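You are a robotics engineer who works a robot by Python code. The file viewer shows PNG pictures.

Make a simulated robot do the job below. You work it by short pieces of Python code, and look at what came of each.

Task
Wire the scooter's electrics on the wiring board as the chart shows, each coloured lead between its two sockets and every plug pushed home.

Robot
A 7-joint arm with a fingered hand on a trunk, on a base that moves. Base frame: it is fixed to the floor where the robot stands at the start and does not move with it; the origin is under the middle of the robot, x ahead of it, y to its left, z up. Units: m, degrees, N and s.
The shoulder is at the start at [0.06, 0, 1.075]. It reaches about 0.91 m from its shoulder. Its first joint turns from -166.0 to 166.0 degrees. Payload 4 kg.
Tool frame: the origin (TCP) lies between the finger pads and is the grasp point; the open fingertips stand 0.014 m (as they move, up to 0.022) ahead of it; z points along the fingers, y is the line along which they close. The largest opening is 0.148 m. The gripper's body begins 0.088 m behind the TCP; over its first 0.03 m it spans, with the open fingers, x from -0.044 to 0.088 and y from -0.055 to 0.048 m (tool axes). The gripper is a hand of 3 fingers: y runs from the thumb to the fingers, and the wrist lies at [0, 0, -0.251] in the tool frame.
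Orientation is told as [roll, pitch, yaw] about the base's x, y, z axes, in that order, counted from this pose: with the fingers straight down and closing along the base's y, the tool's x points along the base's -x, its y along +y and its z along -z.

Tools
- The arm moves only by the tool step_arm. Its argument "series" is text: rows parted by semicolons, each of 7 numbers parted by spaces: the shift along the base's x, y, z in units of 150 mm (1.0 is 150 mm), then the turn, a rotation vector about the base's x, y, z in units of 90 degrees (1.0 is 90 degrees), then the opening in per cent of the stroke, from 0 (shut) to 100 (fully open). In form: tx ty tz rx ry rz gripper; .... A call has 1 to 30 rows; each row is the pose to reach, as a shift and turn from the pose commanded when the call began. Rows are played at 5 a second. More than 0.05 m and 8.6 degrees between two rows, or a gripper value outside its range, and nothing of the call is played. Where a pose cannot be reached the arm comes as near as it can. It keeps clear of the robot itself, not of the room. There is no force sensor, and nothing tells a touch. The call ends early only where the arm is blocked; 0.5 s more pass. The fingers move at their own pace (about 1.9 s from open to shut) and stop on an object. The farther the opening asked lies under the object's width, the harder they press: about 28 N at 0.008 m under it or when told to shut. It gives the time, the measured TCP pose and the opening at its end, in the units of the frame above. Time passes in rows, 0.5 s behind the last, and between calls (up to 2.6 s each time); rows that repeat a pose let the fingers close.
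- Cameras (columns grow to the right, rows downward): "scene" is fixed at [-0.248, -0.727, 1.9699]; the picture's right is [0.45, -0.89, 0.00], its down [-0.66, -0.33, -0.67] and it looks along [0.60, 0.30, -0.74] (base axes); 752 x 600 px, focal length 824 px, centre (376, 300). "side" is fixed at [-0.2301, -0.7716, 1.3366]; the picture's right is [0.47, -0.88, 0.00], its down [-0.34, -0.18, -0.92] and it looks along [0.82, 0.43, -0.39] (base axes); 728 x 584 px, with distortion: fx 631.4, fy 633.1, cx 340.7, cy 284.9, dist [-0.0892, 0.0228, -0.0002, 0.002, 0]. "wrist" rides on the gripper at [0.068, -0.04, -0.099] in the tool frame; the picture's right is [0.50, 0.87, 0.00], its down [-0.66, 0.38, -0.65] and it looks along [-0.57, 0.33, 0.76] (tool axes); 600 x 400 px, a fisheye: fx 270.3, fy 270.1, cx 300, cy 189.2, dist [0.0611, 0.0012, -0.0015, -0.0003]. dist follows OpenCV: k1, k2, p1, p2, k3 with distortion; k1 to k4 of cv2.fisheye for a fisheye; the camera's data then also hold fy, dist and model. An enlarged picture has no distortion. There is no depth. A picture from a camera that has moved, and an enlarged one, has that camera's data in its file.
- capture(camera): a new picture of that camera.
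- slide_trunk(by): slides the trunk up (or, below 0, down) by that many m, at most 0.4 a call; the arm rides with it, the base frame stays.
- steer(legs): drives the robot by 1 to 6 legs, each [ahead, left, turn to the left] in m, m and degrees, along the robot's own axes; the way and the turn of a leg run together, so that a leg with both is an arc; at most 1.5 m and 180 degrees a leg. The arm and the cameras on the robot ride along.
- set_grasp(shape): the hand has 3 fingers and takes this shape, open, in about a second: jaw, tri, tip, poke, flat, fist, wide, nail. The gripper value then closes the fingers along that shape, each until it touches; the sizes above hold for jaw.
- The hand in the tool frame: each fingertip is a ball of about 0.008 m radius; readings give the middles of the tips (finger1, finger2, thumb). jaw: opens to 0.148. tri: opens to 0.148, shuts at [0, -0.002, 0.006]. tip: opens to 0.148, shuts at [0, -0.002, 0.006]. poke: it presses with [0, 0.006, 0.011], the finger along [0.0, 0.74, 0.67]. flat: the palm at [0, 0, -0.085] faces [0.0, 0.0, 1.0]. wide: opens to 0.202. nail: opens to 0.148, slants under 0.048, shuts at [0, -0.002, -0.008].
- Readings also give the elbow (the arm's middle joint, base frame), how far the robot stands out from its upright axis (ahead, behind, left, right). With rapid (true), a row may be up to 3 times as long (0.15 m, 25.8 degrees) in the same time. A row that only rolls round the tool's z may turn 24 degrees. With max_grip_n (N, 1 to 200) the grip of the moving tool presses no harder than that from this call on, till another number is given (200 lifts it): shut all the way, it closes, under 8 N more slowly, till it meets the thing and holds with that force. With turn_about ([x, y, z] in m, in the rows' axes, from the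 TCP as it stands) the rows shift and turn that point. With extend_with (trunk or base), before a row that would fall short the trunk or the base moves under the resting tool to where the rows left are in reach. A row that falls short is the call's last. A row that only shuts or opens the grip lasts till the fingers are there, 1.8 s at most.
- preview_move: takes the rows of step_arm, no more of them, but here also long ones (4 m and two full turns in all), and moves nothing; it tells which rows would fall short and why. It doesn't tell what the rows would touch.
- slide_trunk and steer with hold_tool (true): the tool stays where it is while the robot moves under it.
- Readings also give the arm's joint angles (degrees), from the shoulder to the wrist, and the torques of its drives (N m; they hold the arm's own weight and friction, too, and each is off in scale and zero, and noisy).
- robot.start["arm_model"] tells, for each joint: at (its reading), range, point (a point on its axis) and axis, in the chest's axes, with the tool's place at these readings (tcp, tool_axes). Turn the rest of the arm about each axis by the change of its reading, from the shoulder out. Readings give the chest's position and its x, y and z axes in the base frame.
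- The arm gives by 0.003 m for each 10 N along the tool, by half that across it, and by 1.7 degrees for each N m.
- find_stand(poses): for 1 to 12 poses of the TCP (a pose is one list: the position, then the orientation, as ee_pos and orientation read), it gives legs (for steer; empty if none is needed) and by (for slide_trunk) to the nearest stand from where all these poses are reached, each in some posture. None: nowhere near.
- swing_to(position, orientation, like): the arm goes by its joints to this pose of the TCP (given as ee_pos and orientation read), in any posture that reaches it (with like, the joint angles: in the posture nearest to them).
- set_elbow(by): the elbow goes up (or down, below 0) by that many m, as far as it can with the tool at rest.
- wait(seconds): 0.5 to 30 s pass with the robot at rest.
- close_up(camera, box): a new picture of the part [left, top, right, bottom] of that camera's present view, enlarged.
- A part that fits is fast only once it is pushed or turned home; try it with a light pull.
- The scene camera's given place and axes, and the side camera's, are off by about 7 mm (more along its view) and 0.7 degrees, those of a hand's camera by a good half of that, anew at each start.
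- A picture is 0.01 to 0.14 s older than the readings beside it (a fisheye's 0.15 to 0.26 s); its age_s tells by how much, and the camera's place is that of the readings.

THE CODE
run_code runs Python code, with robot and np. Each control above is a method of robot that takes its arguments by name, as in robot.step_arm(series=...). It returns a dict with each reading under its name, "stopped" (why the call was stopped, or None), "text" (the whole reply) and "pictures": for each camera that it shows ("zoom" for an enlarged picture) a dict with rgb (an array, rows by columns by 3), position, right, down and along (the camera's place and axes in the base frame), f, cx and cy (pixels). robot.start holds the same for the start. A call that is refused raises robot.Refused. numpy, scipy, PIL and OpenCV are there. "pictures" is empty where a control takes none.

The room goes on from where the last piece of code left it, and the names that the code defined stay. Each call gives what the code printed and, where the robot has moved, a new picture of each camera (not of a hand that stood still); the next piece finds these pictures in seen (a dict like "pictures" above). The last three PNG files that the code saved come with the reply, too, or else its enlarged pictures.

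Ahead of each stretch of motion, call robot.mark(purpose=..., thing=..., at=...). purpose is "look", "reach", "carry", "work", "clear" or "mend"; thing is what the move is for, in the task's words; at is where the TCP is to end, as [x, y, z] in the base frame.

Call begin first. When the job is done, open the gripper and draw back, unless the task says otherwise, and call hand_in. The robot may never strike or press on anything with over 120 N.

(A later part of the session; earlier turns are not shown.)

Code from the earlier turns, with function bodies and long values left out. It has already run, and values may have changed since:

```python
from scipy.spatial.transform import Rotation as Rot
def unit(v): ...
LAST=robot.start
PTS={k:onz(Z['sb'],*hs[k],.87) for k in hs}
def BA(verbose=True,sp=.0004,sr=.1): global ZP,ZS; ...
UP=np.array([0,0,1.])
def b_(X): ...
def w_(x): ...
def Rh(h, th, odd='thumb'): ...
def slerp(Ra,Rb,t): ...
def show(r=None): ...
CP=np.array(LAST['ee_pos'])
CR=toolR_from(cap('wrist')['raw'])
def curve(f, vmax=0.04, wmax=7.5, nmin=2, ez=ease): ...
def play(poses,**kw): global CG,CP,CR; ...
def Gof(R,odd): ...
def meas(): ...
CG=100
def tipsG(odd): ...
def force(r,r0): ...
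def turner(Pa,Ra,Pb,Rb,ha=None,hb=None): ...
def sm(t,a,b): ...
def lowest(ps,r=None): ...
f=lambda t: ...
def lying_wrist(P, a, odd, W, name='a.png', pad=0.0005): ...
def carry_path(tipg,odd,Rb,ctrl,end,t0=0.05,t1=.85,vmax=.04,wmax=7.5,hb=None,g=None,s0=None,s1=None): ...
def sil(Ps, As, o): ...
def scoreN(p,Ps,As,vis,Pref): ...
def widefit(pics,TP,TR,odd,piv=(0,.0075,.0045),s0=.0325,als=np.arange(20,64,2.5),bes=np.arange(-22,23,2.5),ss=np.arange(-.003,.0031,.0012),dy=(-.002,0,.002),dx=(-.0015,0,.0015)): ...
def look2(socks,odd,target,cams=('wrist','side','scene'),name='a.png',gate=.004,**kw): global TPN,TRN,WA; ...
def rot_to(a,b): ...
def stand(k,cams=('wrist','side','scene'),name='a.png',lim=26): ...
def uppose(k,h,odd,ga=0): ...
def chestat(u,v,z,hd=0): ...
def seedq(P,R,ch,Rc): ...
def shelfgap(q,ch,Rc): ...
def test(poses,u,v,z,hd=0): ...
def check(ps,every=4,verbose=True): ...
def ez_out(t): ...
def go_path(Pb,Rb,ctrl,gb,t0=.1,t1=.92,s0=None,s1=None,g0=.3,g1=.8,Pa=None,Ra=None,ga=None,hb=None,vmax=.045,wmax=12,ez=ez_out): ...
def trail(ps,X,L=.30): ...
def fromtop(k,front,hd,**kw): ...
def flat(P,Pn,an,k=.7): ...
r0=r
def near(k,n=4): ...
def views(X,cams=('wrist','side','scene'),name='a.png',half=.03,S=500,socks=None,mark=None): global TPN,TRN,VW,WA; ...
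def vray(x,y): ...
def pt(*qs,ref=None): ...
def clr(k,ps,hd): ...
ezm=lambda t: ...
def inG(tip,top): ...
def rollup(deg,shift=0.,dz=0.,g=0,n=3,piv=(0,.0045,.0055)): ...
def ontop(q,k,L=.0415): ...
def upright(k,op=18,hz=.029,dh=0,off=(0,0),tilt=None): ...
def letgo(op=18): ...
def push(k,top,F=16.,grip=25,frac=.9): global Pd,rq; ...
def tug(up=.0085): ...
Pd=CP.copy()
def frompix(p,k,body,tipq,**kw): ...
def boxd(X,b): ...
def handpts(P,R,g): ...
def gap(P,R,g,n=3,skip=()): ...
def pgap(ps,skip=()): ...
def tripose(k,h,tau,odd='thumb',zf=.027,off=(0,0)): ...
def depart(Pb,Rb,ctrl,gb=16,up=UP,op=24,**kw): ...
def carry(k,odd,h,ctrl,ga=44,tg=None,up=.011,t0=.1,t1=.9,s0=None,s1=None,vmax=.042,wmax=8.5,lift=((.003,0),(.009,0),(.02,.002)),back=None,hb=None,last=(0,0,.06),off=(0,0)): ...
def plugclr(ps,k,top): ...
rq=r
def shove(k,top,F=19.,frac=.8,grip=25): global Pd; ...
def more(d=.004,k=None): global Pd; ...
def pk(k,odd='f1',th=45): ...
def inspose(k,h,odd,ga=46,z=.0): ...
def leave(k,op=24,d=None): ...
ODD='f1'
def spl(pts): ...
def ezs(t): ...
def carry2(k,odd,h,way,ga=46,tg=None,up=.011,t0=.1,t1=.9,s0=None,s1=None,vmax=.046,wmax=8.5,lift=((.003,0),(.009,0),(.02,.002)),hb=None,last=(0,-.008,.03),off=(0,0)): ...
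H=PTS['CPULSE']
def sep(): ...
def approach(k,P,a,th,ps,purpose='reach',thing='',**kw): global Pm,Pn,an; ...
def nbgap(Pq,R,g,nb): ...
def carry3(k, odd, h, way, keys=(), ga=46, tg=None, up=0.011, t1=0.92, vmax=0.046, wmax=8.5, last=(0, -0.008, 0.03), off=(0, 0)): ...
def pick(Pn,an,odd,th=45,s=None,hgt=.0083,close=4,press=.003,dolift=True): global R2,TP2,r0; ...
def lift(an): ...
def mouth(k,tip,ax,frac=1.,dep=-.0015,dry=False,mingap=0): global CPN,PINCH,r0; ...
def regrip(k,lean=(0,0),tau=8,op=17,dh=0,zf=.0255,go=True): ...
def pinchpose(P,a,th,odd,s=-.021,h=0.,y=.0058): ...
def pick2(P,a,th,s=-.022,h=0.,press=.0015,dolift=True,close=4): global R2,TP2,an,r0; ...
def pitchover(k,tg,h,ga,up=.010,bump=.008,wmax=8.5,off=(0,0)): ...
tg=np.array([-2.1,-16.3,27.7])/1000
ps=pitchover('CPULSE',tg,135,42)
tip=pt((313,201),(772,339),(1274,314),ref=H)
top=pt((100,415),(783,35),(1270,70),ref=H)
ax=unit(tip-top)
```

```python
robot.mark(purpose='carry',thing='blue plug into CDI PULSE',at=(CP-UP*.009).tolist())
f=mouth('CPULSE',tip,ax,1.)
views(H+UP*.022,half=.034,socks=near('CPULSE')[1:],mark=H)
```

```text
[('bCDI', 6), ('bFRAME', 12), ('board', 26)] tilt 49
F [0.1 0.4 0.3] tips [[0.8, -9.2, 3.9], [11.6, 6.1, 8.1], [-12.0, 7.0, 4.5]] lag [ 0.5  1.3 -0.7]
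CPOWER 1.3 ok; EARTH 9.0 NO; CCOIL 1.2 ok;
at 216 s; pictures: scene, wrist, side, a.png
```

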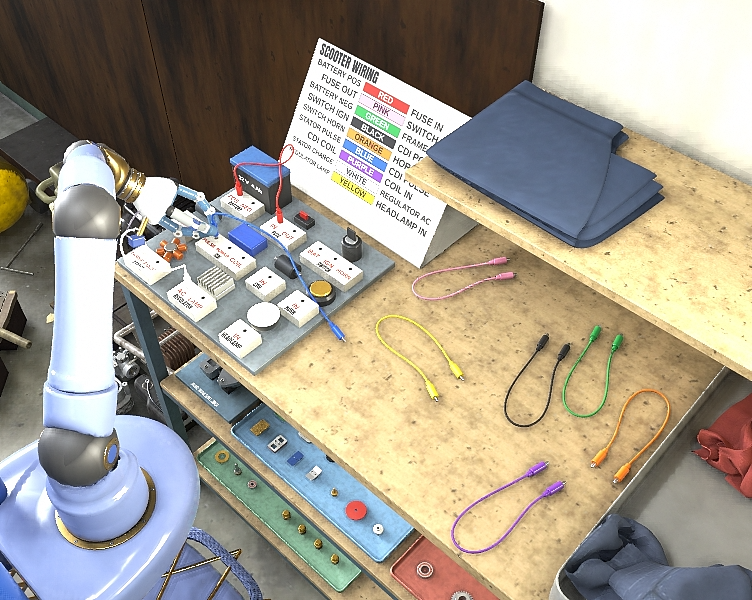

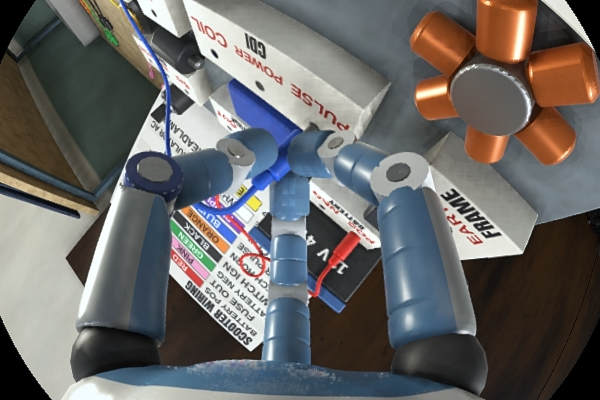

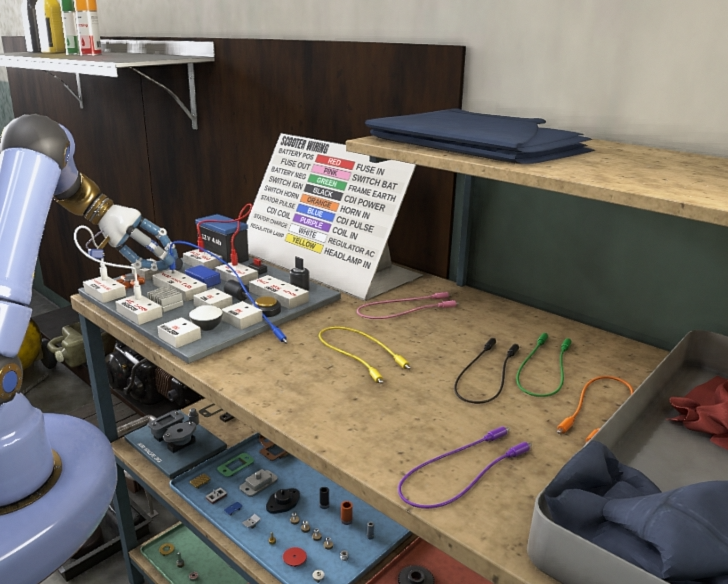

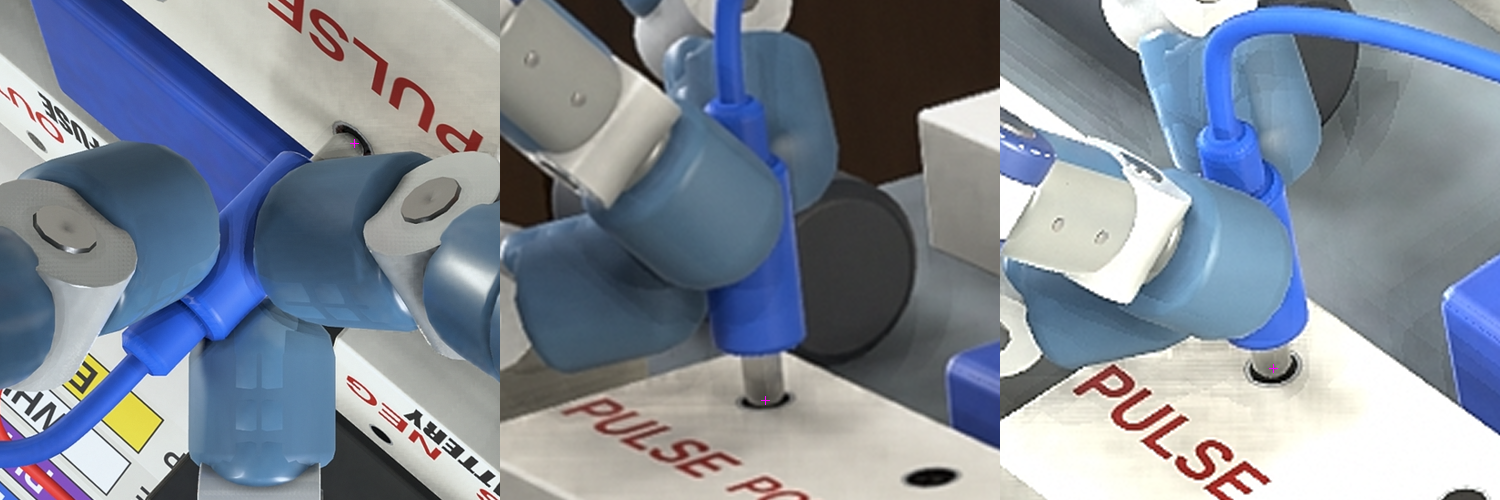

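```python
top=pt((143,352),(731,102),(1226,137),ref=H); d=b_(top-H); print('lean',np.degrees(np.arctan(d[:2]/d[2])), 'depth',43.7-np.linalg.norm(d)*1000)
```

```text
point [-0.5 -0.2 43. ] miss [0.8 0.5 0.3]
lean [-0.7015 -0.3016] depth 0.7292971593776301
at 216 s; pictures: none, as the robot has not moved
```

```python
r=play([(CP-UP*.0015,CR,CG),(CP-UP*.0028,CR,CG)]); print(force(r,r0),tipsG(ODD),sep())
views(H+UP*.022,half=.034,socks=['CPOWER','CCOIL'],mark=H)
```

```text
[-0.6  0.6  2.3] [[0.8, -9.2, 3.9], [11.7, 6.8, 7.0], [-12.0, 7.0, 4.5]] 23.832330981253175
CPOWER 0.4 ok; CCOIL 0.6 ok;
at 216 s; pictures: scene, wrist, side, a.png
```

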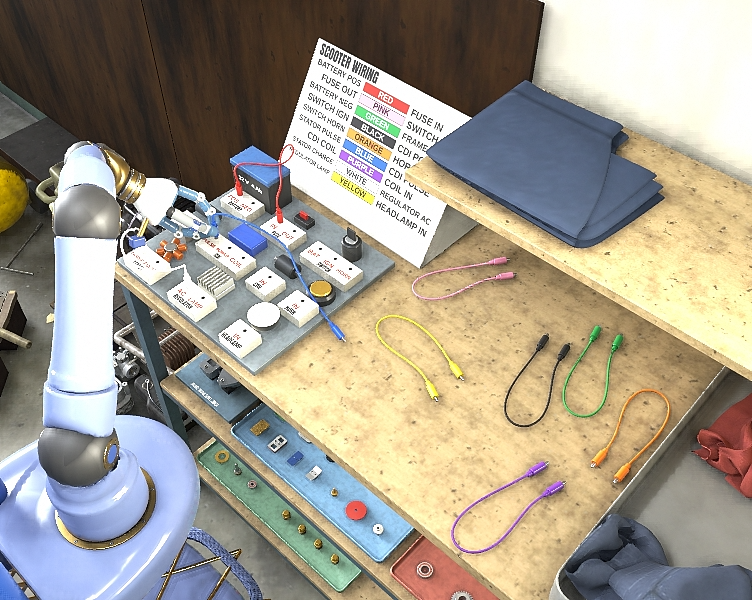

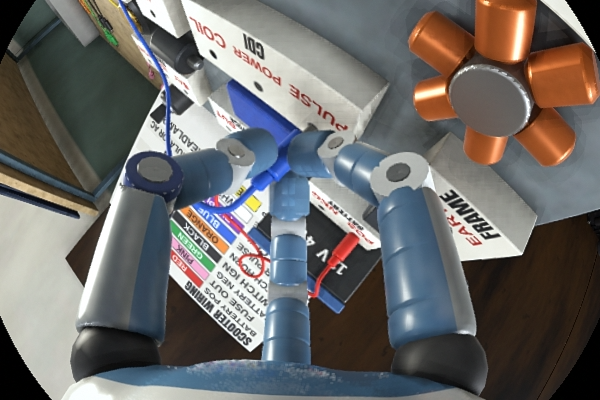

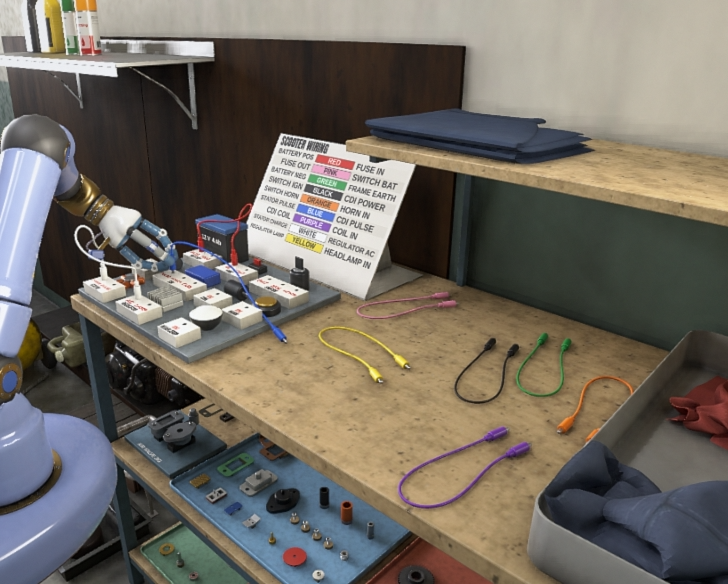

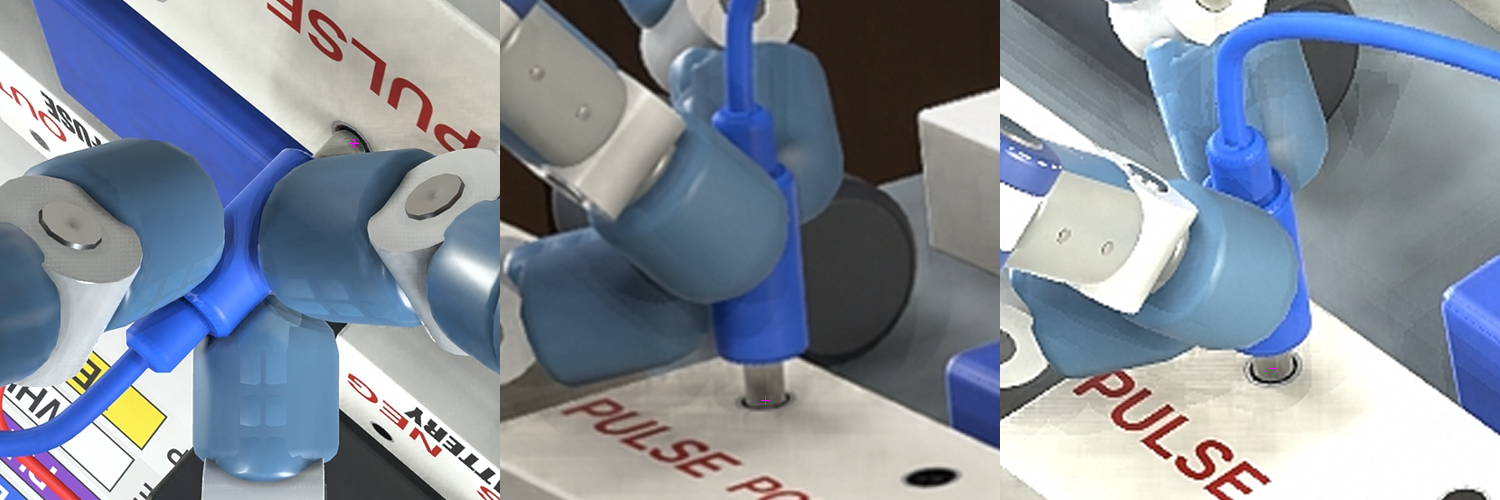

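```python
r=play([(CP-UP*.0013,CR,CG)]); print(force(r,r0),tipsG(ODD),sep())
views(H+UP*.022,half=.034,socks=['CPOWER','CCOIL'],mark=H)
```

```text
[-0.4  1.2  3.2] [[-0.6, -8.4, 3.8], [11.4, 6.1, 5.6], [-11.4, 6.6, 4.8]] 22.819509197176
CPOWER 1.7 ok; CCOIL 1.9 ok;
at 217 s; pictures: scene, wrist, side, a.png
```

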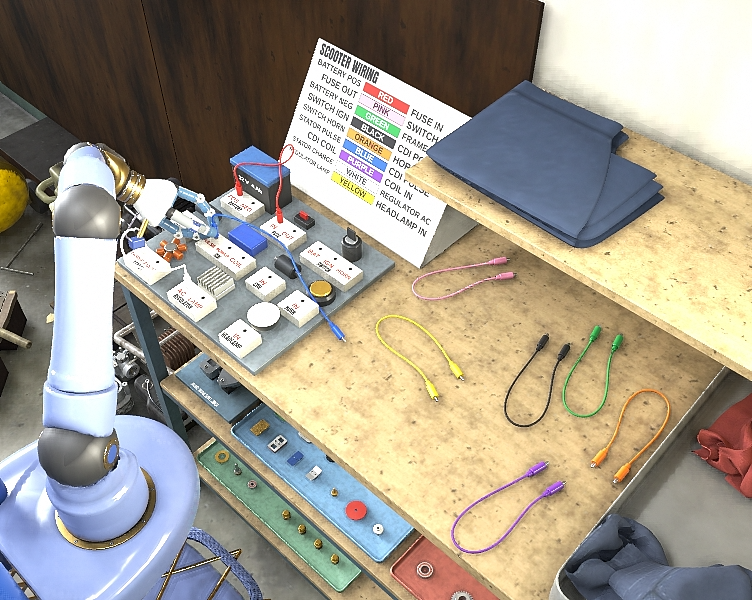

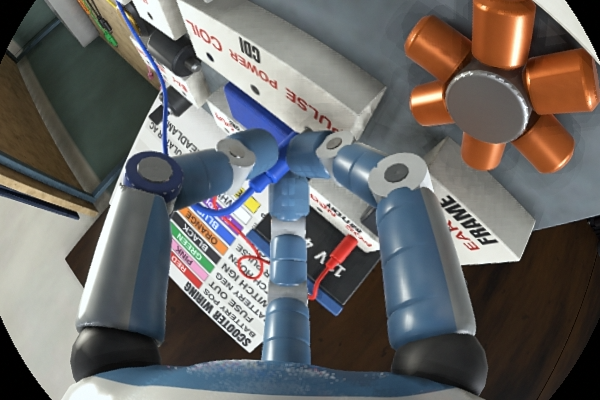

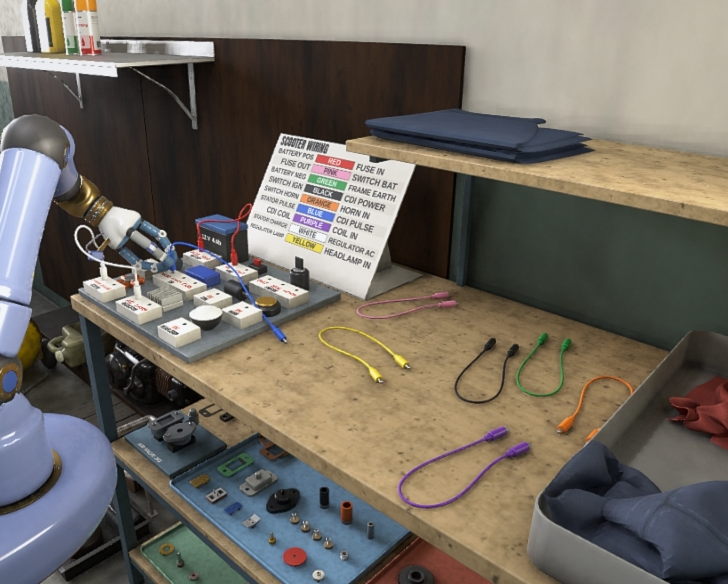

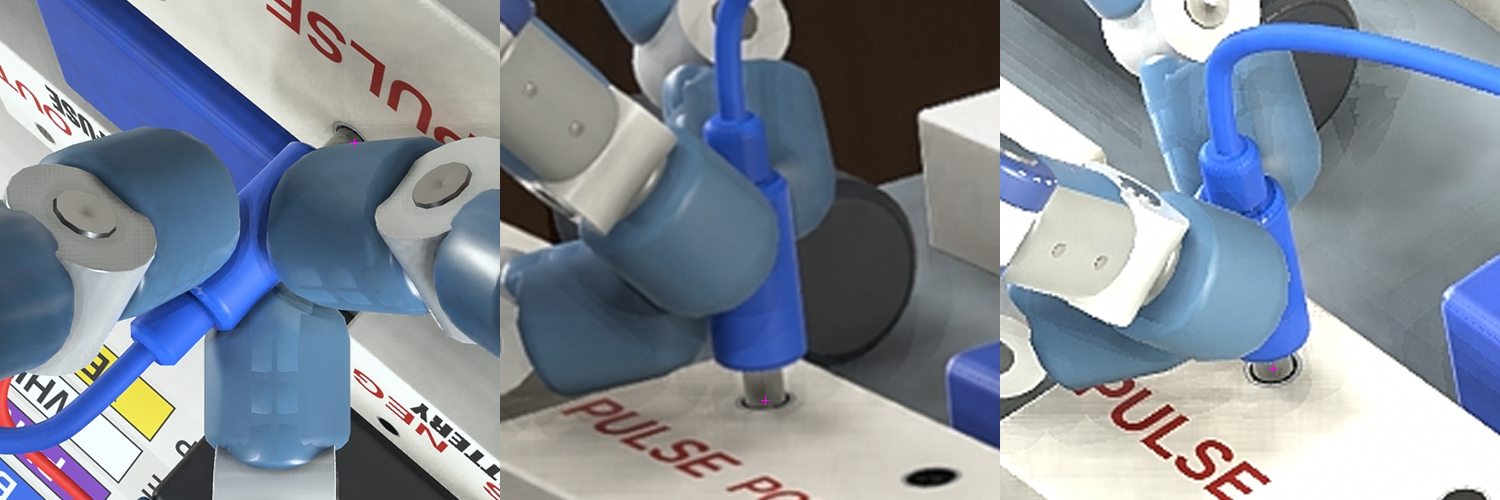

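```python
robot.mark(purpose='reach',thing='blue plug in CDI PULSE, three-finger grip for the push',at=(H+UP*.0235).tolist())
letgo(16)
views(H+UP*.022,half=.034,socks=['CPOWER','CCOIL'],mark=H)
```

```text
open 0.0239 [[0.5, -17.8, 5.1], [17.2, 9.8, 6.3], [-17.9, 9.9, 5.4]]
CPOWER 1.1 ok; CCOIL 1.1 ok;
at 219 s; pictures: scene, wrist, side, a.png
```

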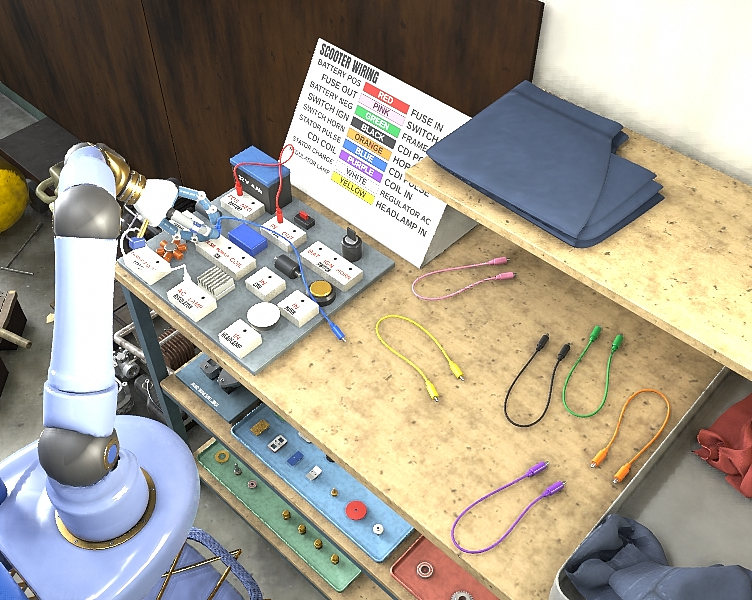

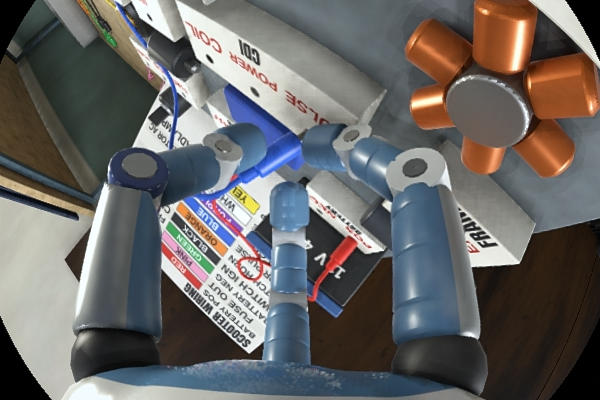

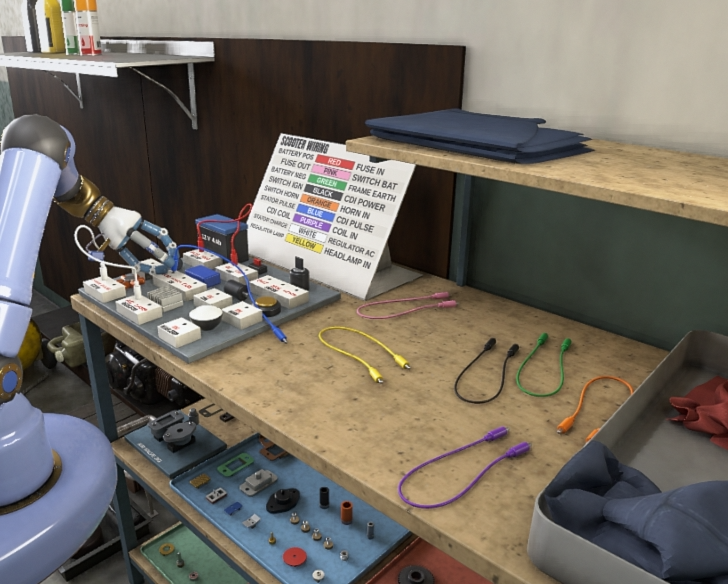

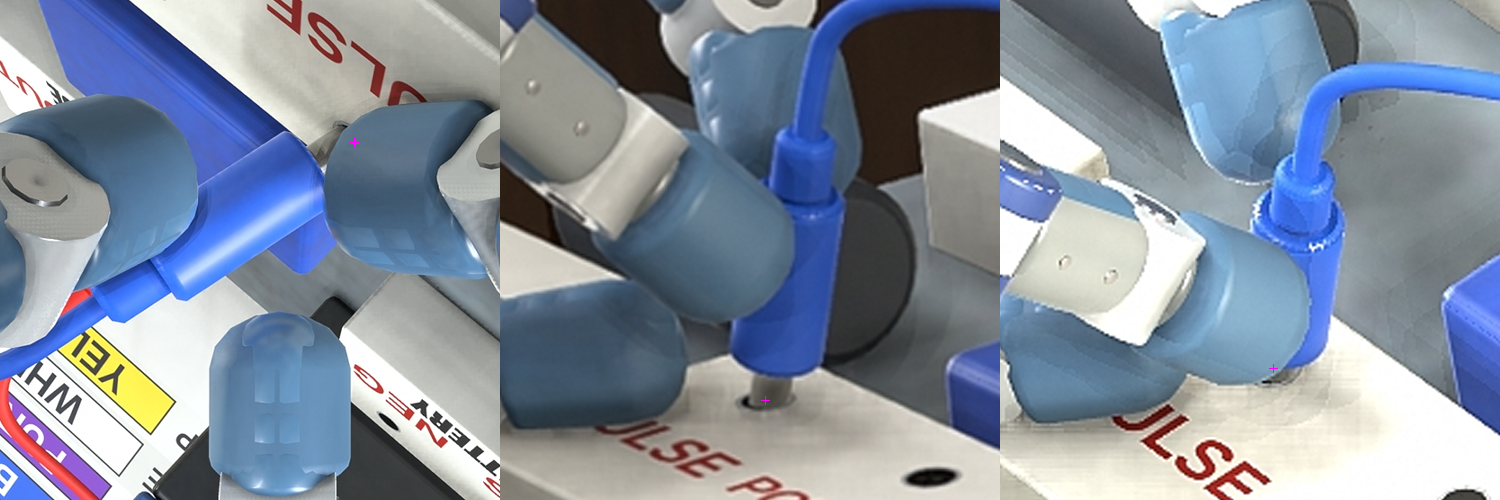

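```python
top=pt((103,305),(806,138),(1303,172),ref=H); d=b_(top-H); print('lean',np.degrees(np.arctan(d[:2]/d[2])), 'depth',43.7-np.linalg.norm(d)*1000)
P,R,w=meas()
for t in LAST['fingertips']:
    X=P+R@np.array(t); ax=unit(top-H); s=(X-H)@ax; print(np.round(b_(X-H)*1000,1),'dist to axis',round(np.linalg.norm(X-H-ax*s)*1000,1),'s',round(s*1000,1))
```

```text
point [  3.9 -10.6  40.2] miss [0.2 0.3 0.2]
lean [  5.6139 -14.7234] depth 1.9760740339758058
[-13.4  12.5   9.6] dist to axis 20.1 s 4.8
[11.8 11.1 29.8] dist to axis 20.5 s 27.0
[-13.4 -13.3  30.5] dist to axis 17.2 s 31.4
at 219 s; pictures: none, as the robot has not moved
```

```python
def offat(k,top,hz=.029):
    d=b_(top-PTS[k]); return tuple(d[:2]*hz/d[2])
ps=upright('CPULSE',op=17,dh=-18,off=offat('CPULSE',top)); plugclr(ps,'CPULSE',top); check(ps,verbose=False); pgap(ps)
```

```text
to plug [[7.7, 6.8, 2.7], [7.6, 5.7, 2.4], [7.5, 4.8, 2.7], [7.1, 4.4, 3.6], [6.5, 4.6, 4.8], [5.7, 5.3, 5.9], [4.9, 6.3, 6.8], [4.2, 7.1, 7.3]]
rows 8 ik err 0.0 shelf gap 0.303 joint margin 32 lowest [34, 38, 40, 42, 45, 47, 50, 51]
least gap ('bCDI', -2) at row 0 of 8 [-2, 1, 4, 6, 9, 11, 13, 12]
at 219 s; pictures: none, as the robot has not moved
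```

```python
ps=[(P+w_([-.0008,-.0012,0])*min(1,max(0,(6-i)/3)),R,g) for i,(P,R,g) in enumerate(ps)]; plugclr(ps,'CPULSE',top)
r=play(ps)
views(H+UP*.022,half=.034,socks=['CPOWER','CCOIL','EARTH'],mark=H)
```

```text
to plug [[7.5, 5.4, 3.9], [7.4, 4.3, 3.7], [7.3, 3.5, 4.1], [6.9, 3.1, 5.0], [6.3, 3.8, 5.8], [5.6, 5.0, 6.4], [4.9, 6.3, 6.8], [4.2, 7.1, 7.3]]
CPOWER 5.4 NO; CCOIL 2.3 ok; EARTH 0.9 ok;
at 221 s; pictures: scene, wrist, side, a.png
```

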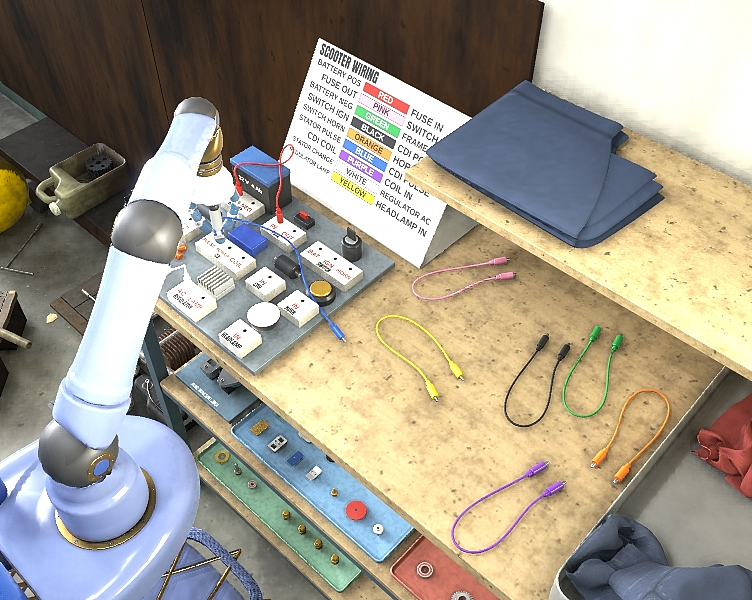

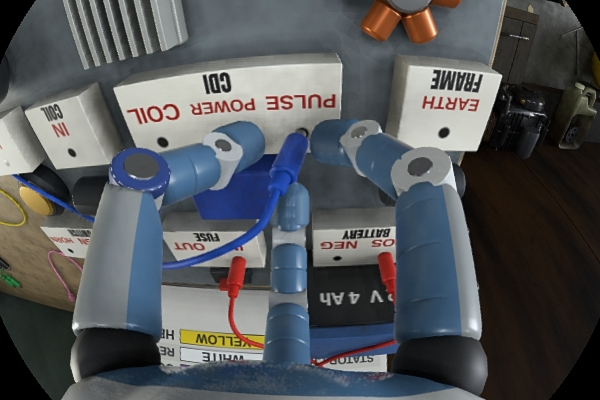

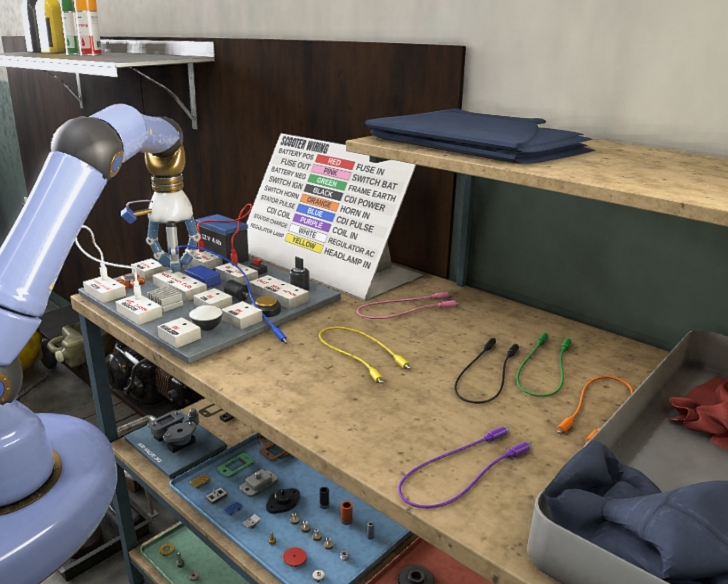

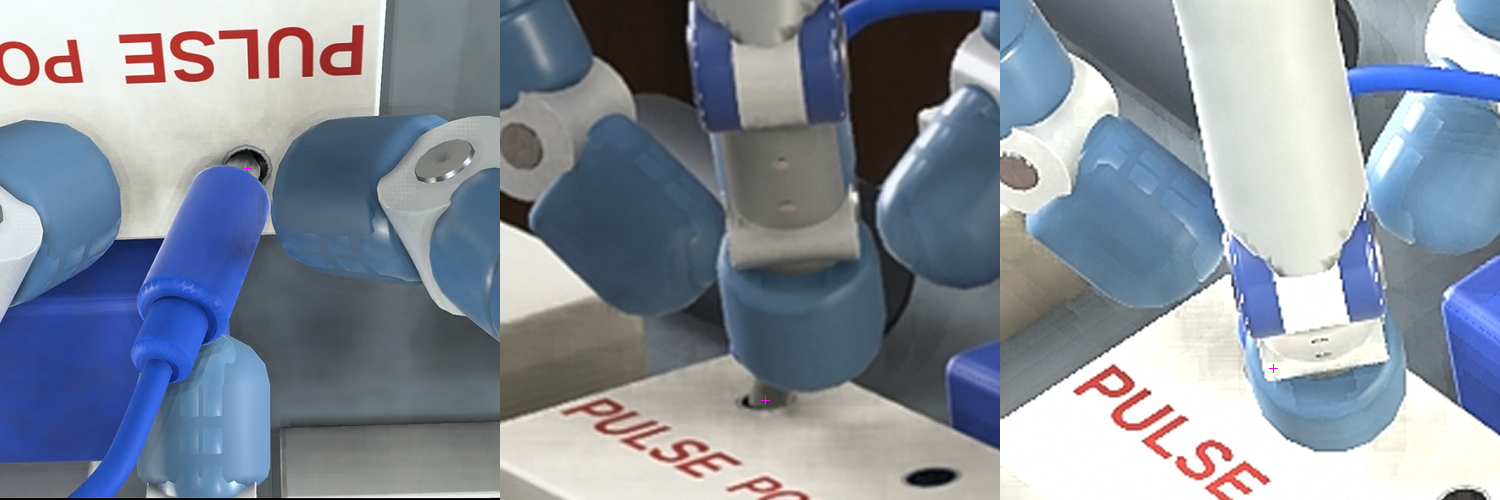

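```python
t2=ontop((157,361),'CPULSE',L=.0417)
if np.linalg.norm(t2-top)<.004:
    robot.mark(purpose='work',thing='push blue plug home in CDI PULSE',at=(H+UP*.017).tolist())
    r=push('CPULSE',(top+t2)/2,F=20)
```

```text
top [  3.9 -12.   39.8] lean [  5.7 -16.8]
lean [  5.6 -15.7] depth 2.0
centre by [-0.5  1.   0. ]
tips [[0.4, -13.4, 5.8], [9.9, 5.5, 5.0], [-9.2, 4.3, 5.8]]
Traceback (most recent call last):
  File "code180", line 4, in <module>
    r=push('CPULSE',(top+t2)/2,F=20)
  File "code125", line 12, in push
    r=play(ps); Pd=CP.copy(); f=force(r,rq); z1=r['ee_pos'][2]; print('push F',f,'gone down',round((rq['ee_pos'][2]-z1)*1000,1),'lag',np.round(b_(np.array(r['ee_pos'])-CP)*1000,1),'tips',tipsG(ODD))
  File "code17", line 48, in play
    ch=poses[i:i+30]; r=upd(robot.step_arm(series=rows_for(ch),**kw)); CP,CR,CG=ch[-1]
                            ~~~~~~~~~~~~~~^^^^^^^^^^^^^^^^^^^^^^^^^^
Refused: row 1 steps farther than a row can; nothing moved
at 222 s; pictures: scene, wrist, side
```

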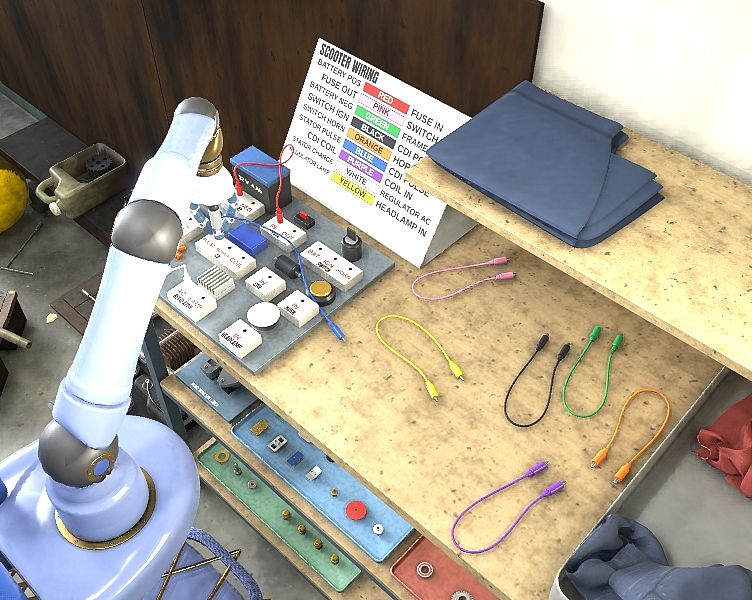

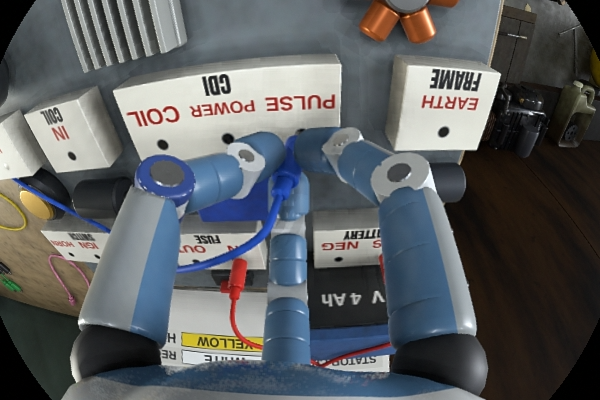

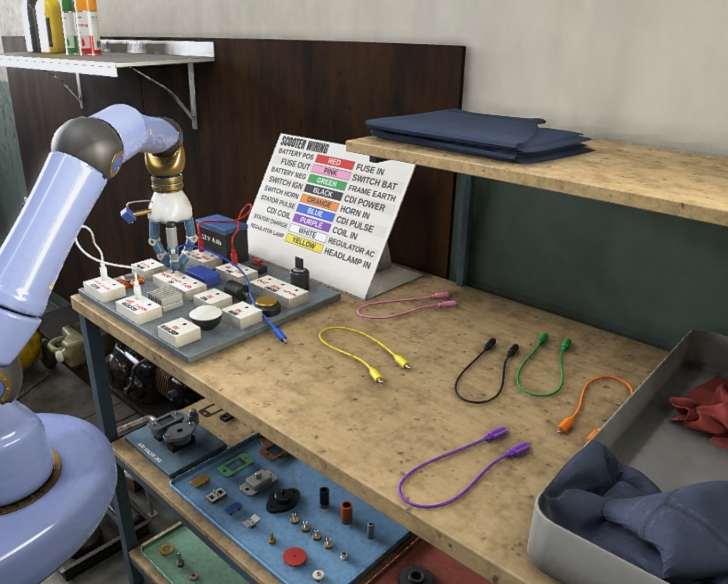

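```python
views(H+UP*.022,half=.034,socks=['CPOWER','CCOIL','EARTH'],mark=H)
```

```text
CPOWER -; CCOIL 1.7 ok; EARTH 1.2 ok;
at 222 s; pictures: a.png
```

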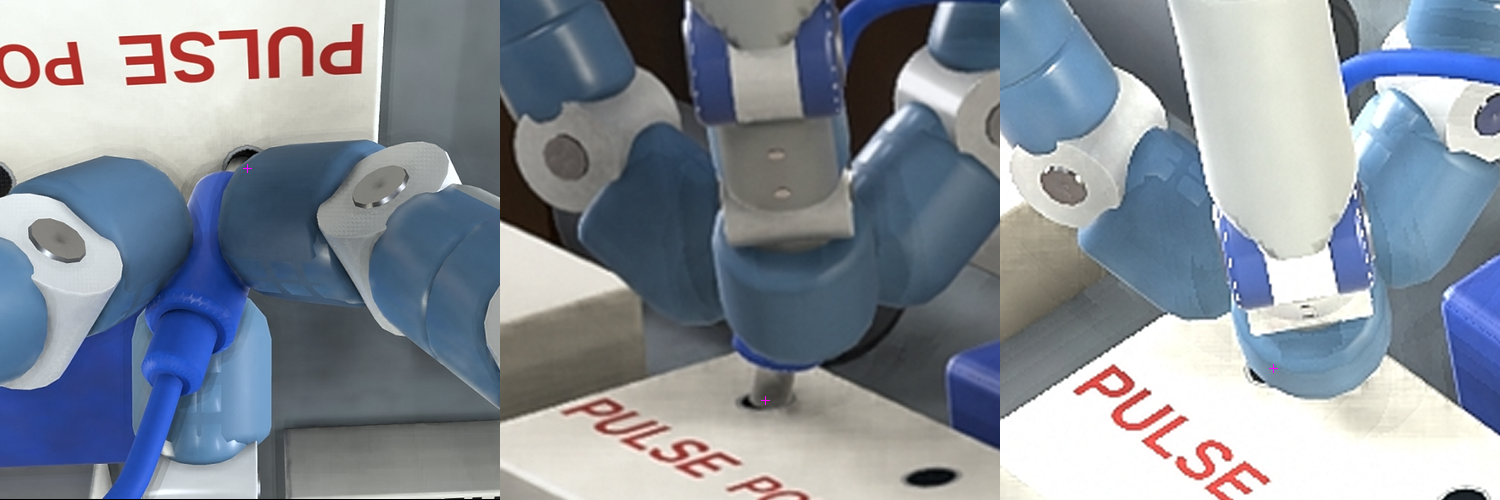

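```python
t2=ontop((177,378),'CPULSE',L=.0417)
def rightrows(k,top,P0,F,frac):
    H=PTS[k]; d=top-H; ax=-unit(d); dep=float(np.clip(.0437-np.linalg.norm(d),.002,.0035))
    dR=slerp(np.eye(3),rot_to(ax,-UP),frac); C=H-UP*.002; D=.009-dep+F*.0004; ang=np.degrees(Rot.from_matrix(dR).magnitude())
    n=max(2,int(np.ceil(ang/7.5))); ps=[]
    for i in range(1,n+1):
        Ri=slerp(np.eye(3),dR,i/n); ps.append((C+Ri@(P0-C)-UP*(.003 if i==n else .0005*i),Ri@CR,0))
    P1=C+dR@(P0-C); R1=dR@CR
    return ps+[(P1-UP*D*.55,R1,0),(P1-UP*D*.85,R1,0),(P1-UP*D,R1,0)]
def shove(k,top,F=20.,frac=.9,grip=25):
    global Pd
    H=PTS[k]; d=top-H; print('lean',np.round(np.degrees(np.arctan(b_(d)[:2]/d[2])),1),'depth',round(43.7-np.linalg.norm(d)*1000,1))
    ps=rightrows(k,top,CP.copy(),F,frac); print(gap(ps[-1][0]+UP*.008,ps[-1][1],0))
    r=play(ps,max_grip_n=grip); Pd=CP.copy(); f=force(r,rq); z1=r['ee_pos'][2]; print('push F',f,'gone down',round((rq['ee_pos'][2]-z1)*1000,1),'lag',np.round(b_(np.array(r['ee_pos'])-CP)*1000,1),'tips',tipsG(ODD))
    views(H+UP*.016,half=.03,mark=H,name='b.png'); return r
def push(k,top,F=20.,grip=25,frac=.9):
    global rq
    H=PTS[k]; d=top-H; M=CP+CR[:,2]*.0055; off=(H+d*((M-H)[2]/d[2])-M)*[1,1,0]; rq=LAST; print('centre by',np.round(b_(off)*1000,1))
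    P0=CP+off
    if np.linalg.norm(off)>.0012: r=play([(P0,CR,CG-3),(P0,CR,0)],max_grip_n=grip)
    else: r=play([(CP.copy(),CR,0)],max_grip_n=grip)
    print('tips',tipsG(ODD)); return shove(k,top,F,frac,grip)
r=shove('CPULSE',t2,F=20)
```

```text
top [ 6.5 -9.8 40. ] lean [  9.3 -13.7]
lean [  9.3 -13.7] depth 2.0
[('bCDI', 6), ('cdi', 13), ('bFRAME', 24)]
push F [-2.   5.  13.8] gone down 8.2 lag [-0.2  0.8  5.3] tips [[0.7, -11.6, 4.8], [9.9, 5.5, 5.0], [-8.7, 4.5, 4.6]]
at 223 s; pictures: scene, wrist, side, b.png
```

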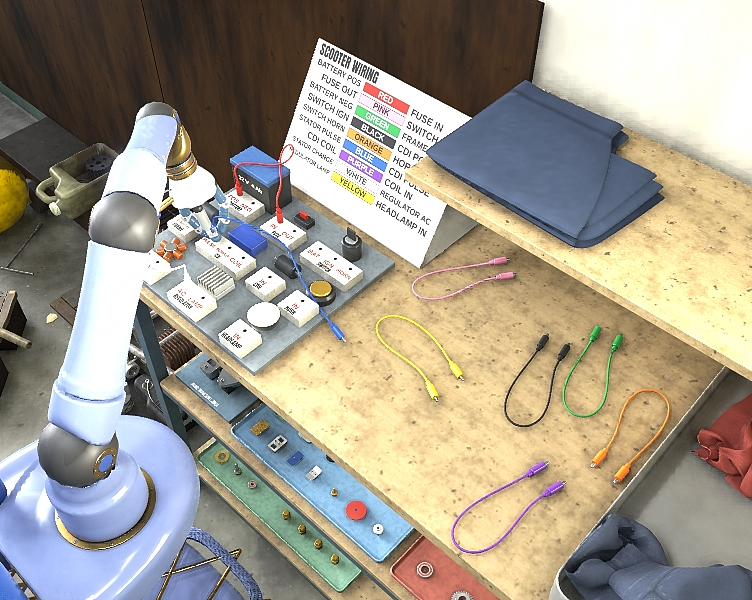

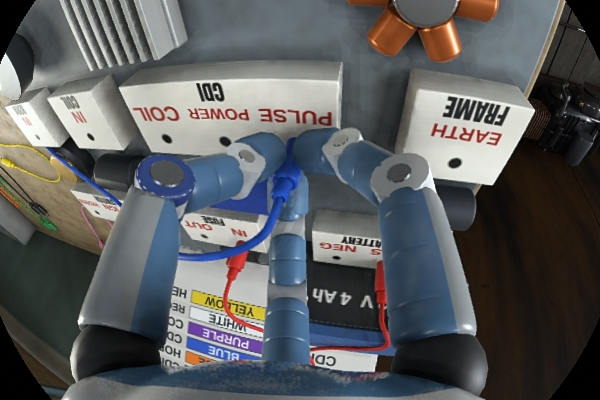

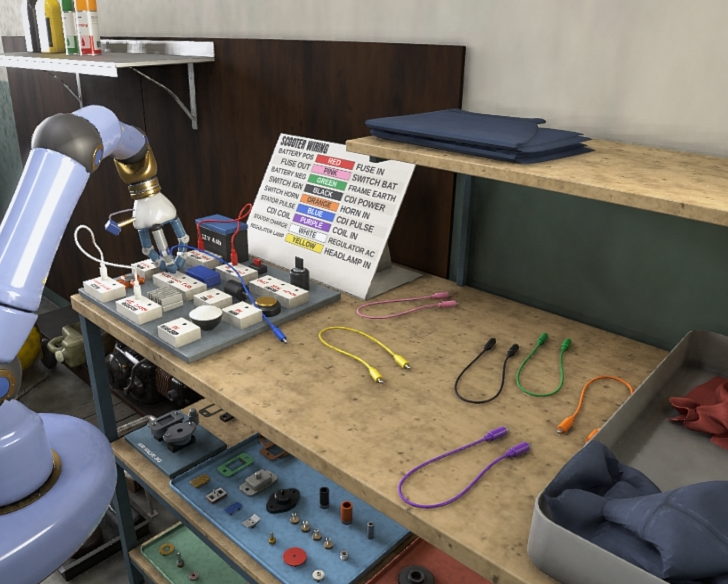

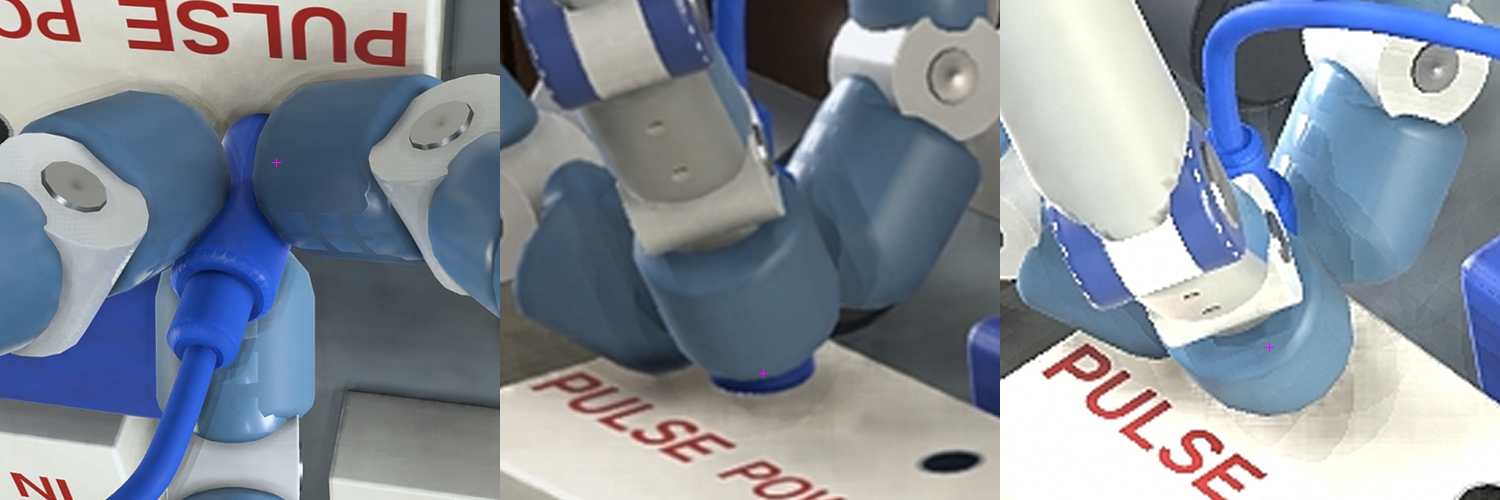

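```python
more(.003); tug(.0105)
views(H+UP*.016,half=.03,mark=H,name='a.png')
```

```text
F [-3.3  3.  20.1] down 0.3 lag [-0.3  1.1  8. ] tips [[0.7, -11.6, 4.8], [9.9, 5.5, 5.0], [-8.7, 4.5, 4.6]]
pull F [-2.2  2.9 -2.4] rose 1.5 lag [ 0.6  0.1 -1. ]
at 225 s; pictures: scene, wrist, side, b.png, a.png
```

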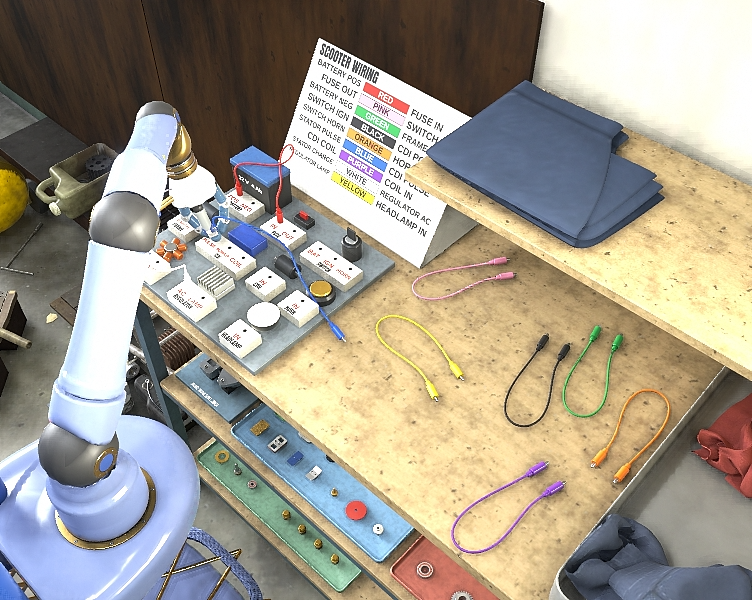

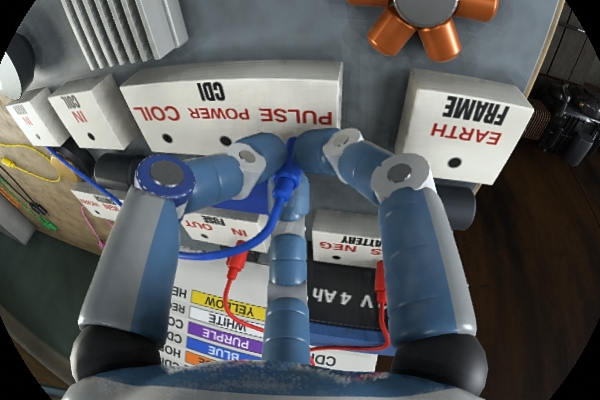

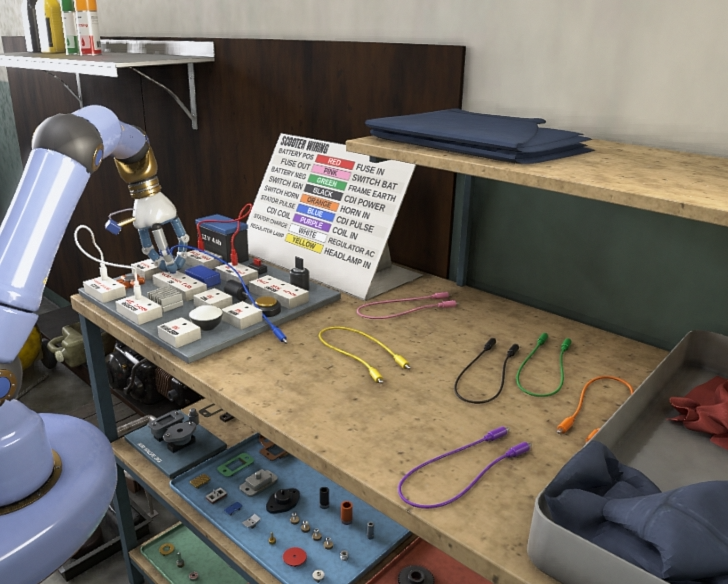

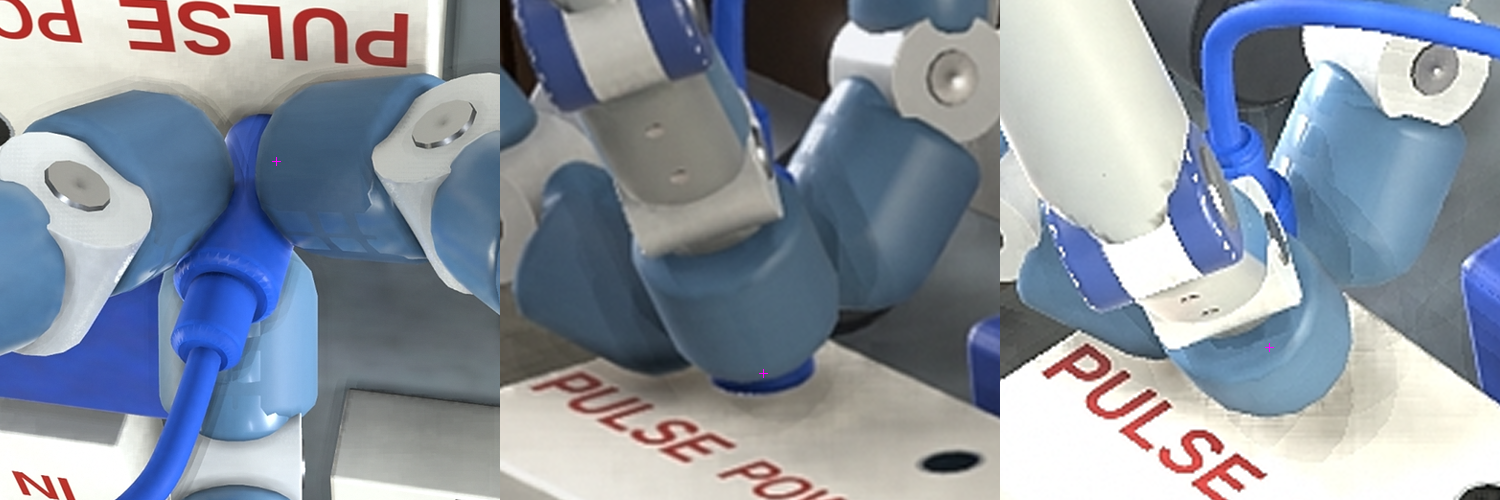

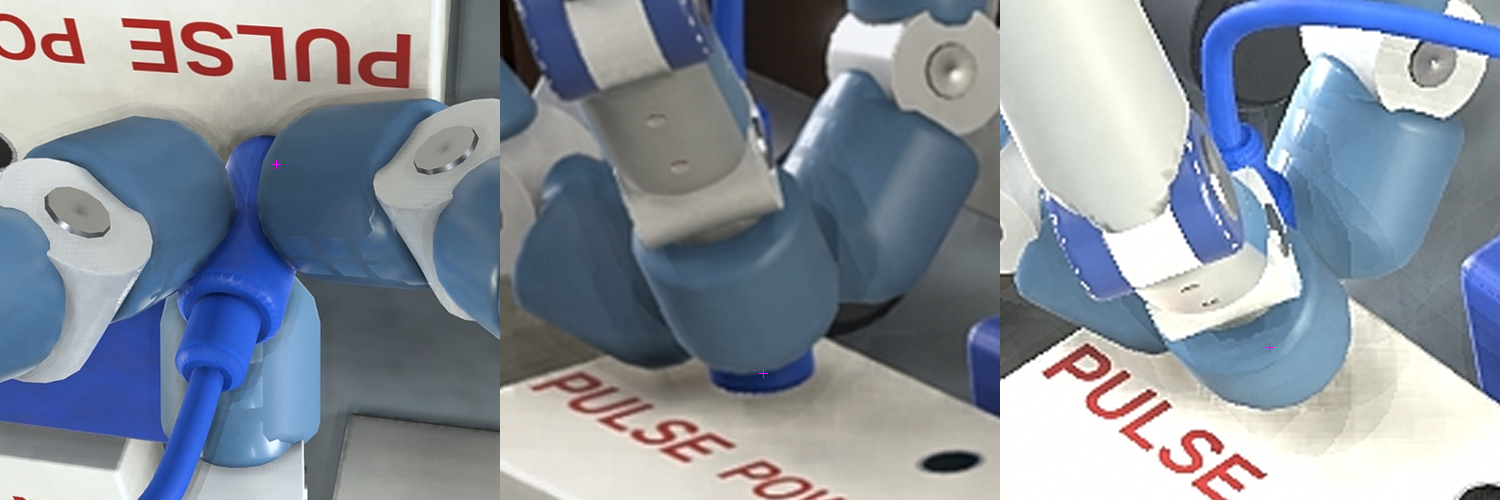

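```python
X0=w_([.635,-.04,ZP+.005])
views(X0,cams=('side','scene'),half=.05,S=700,name='a.png')
```

```text
at 225 s; pictures: a.png
```

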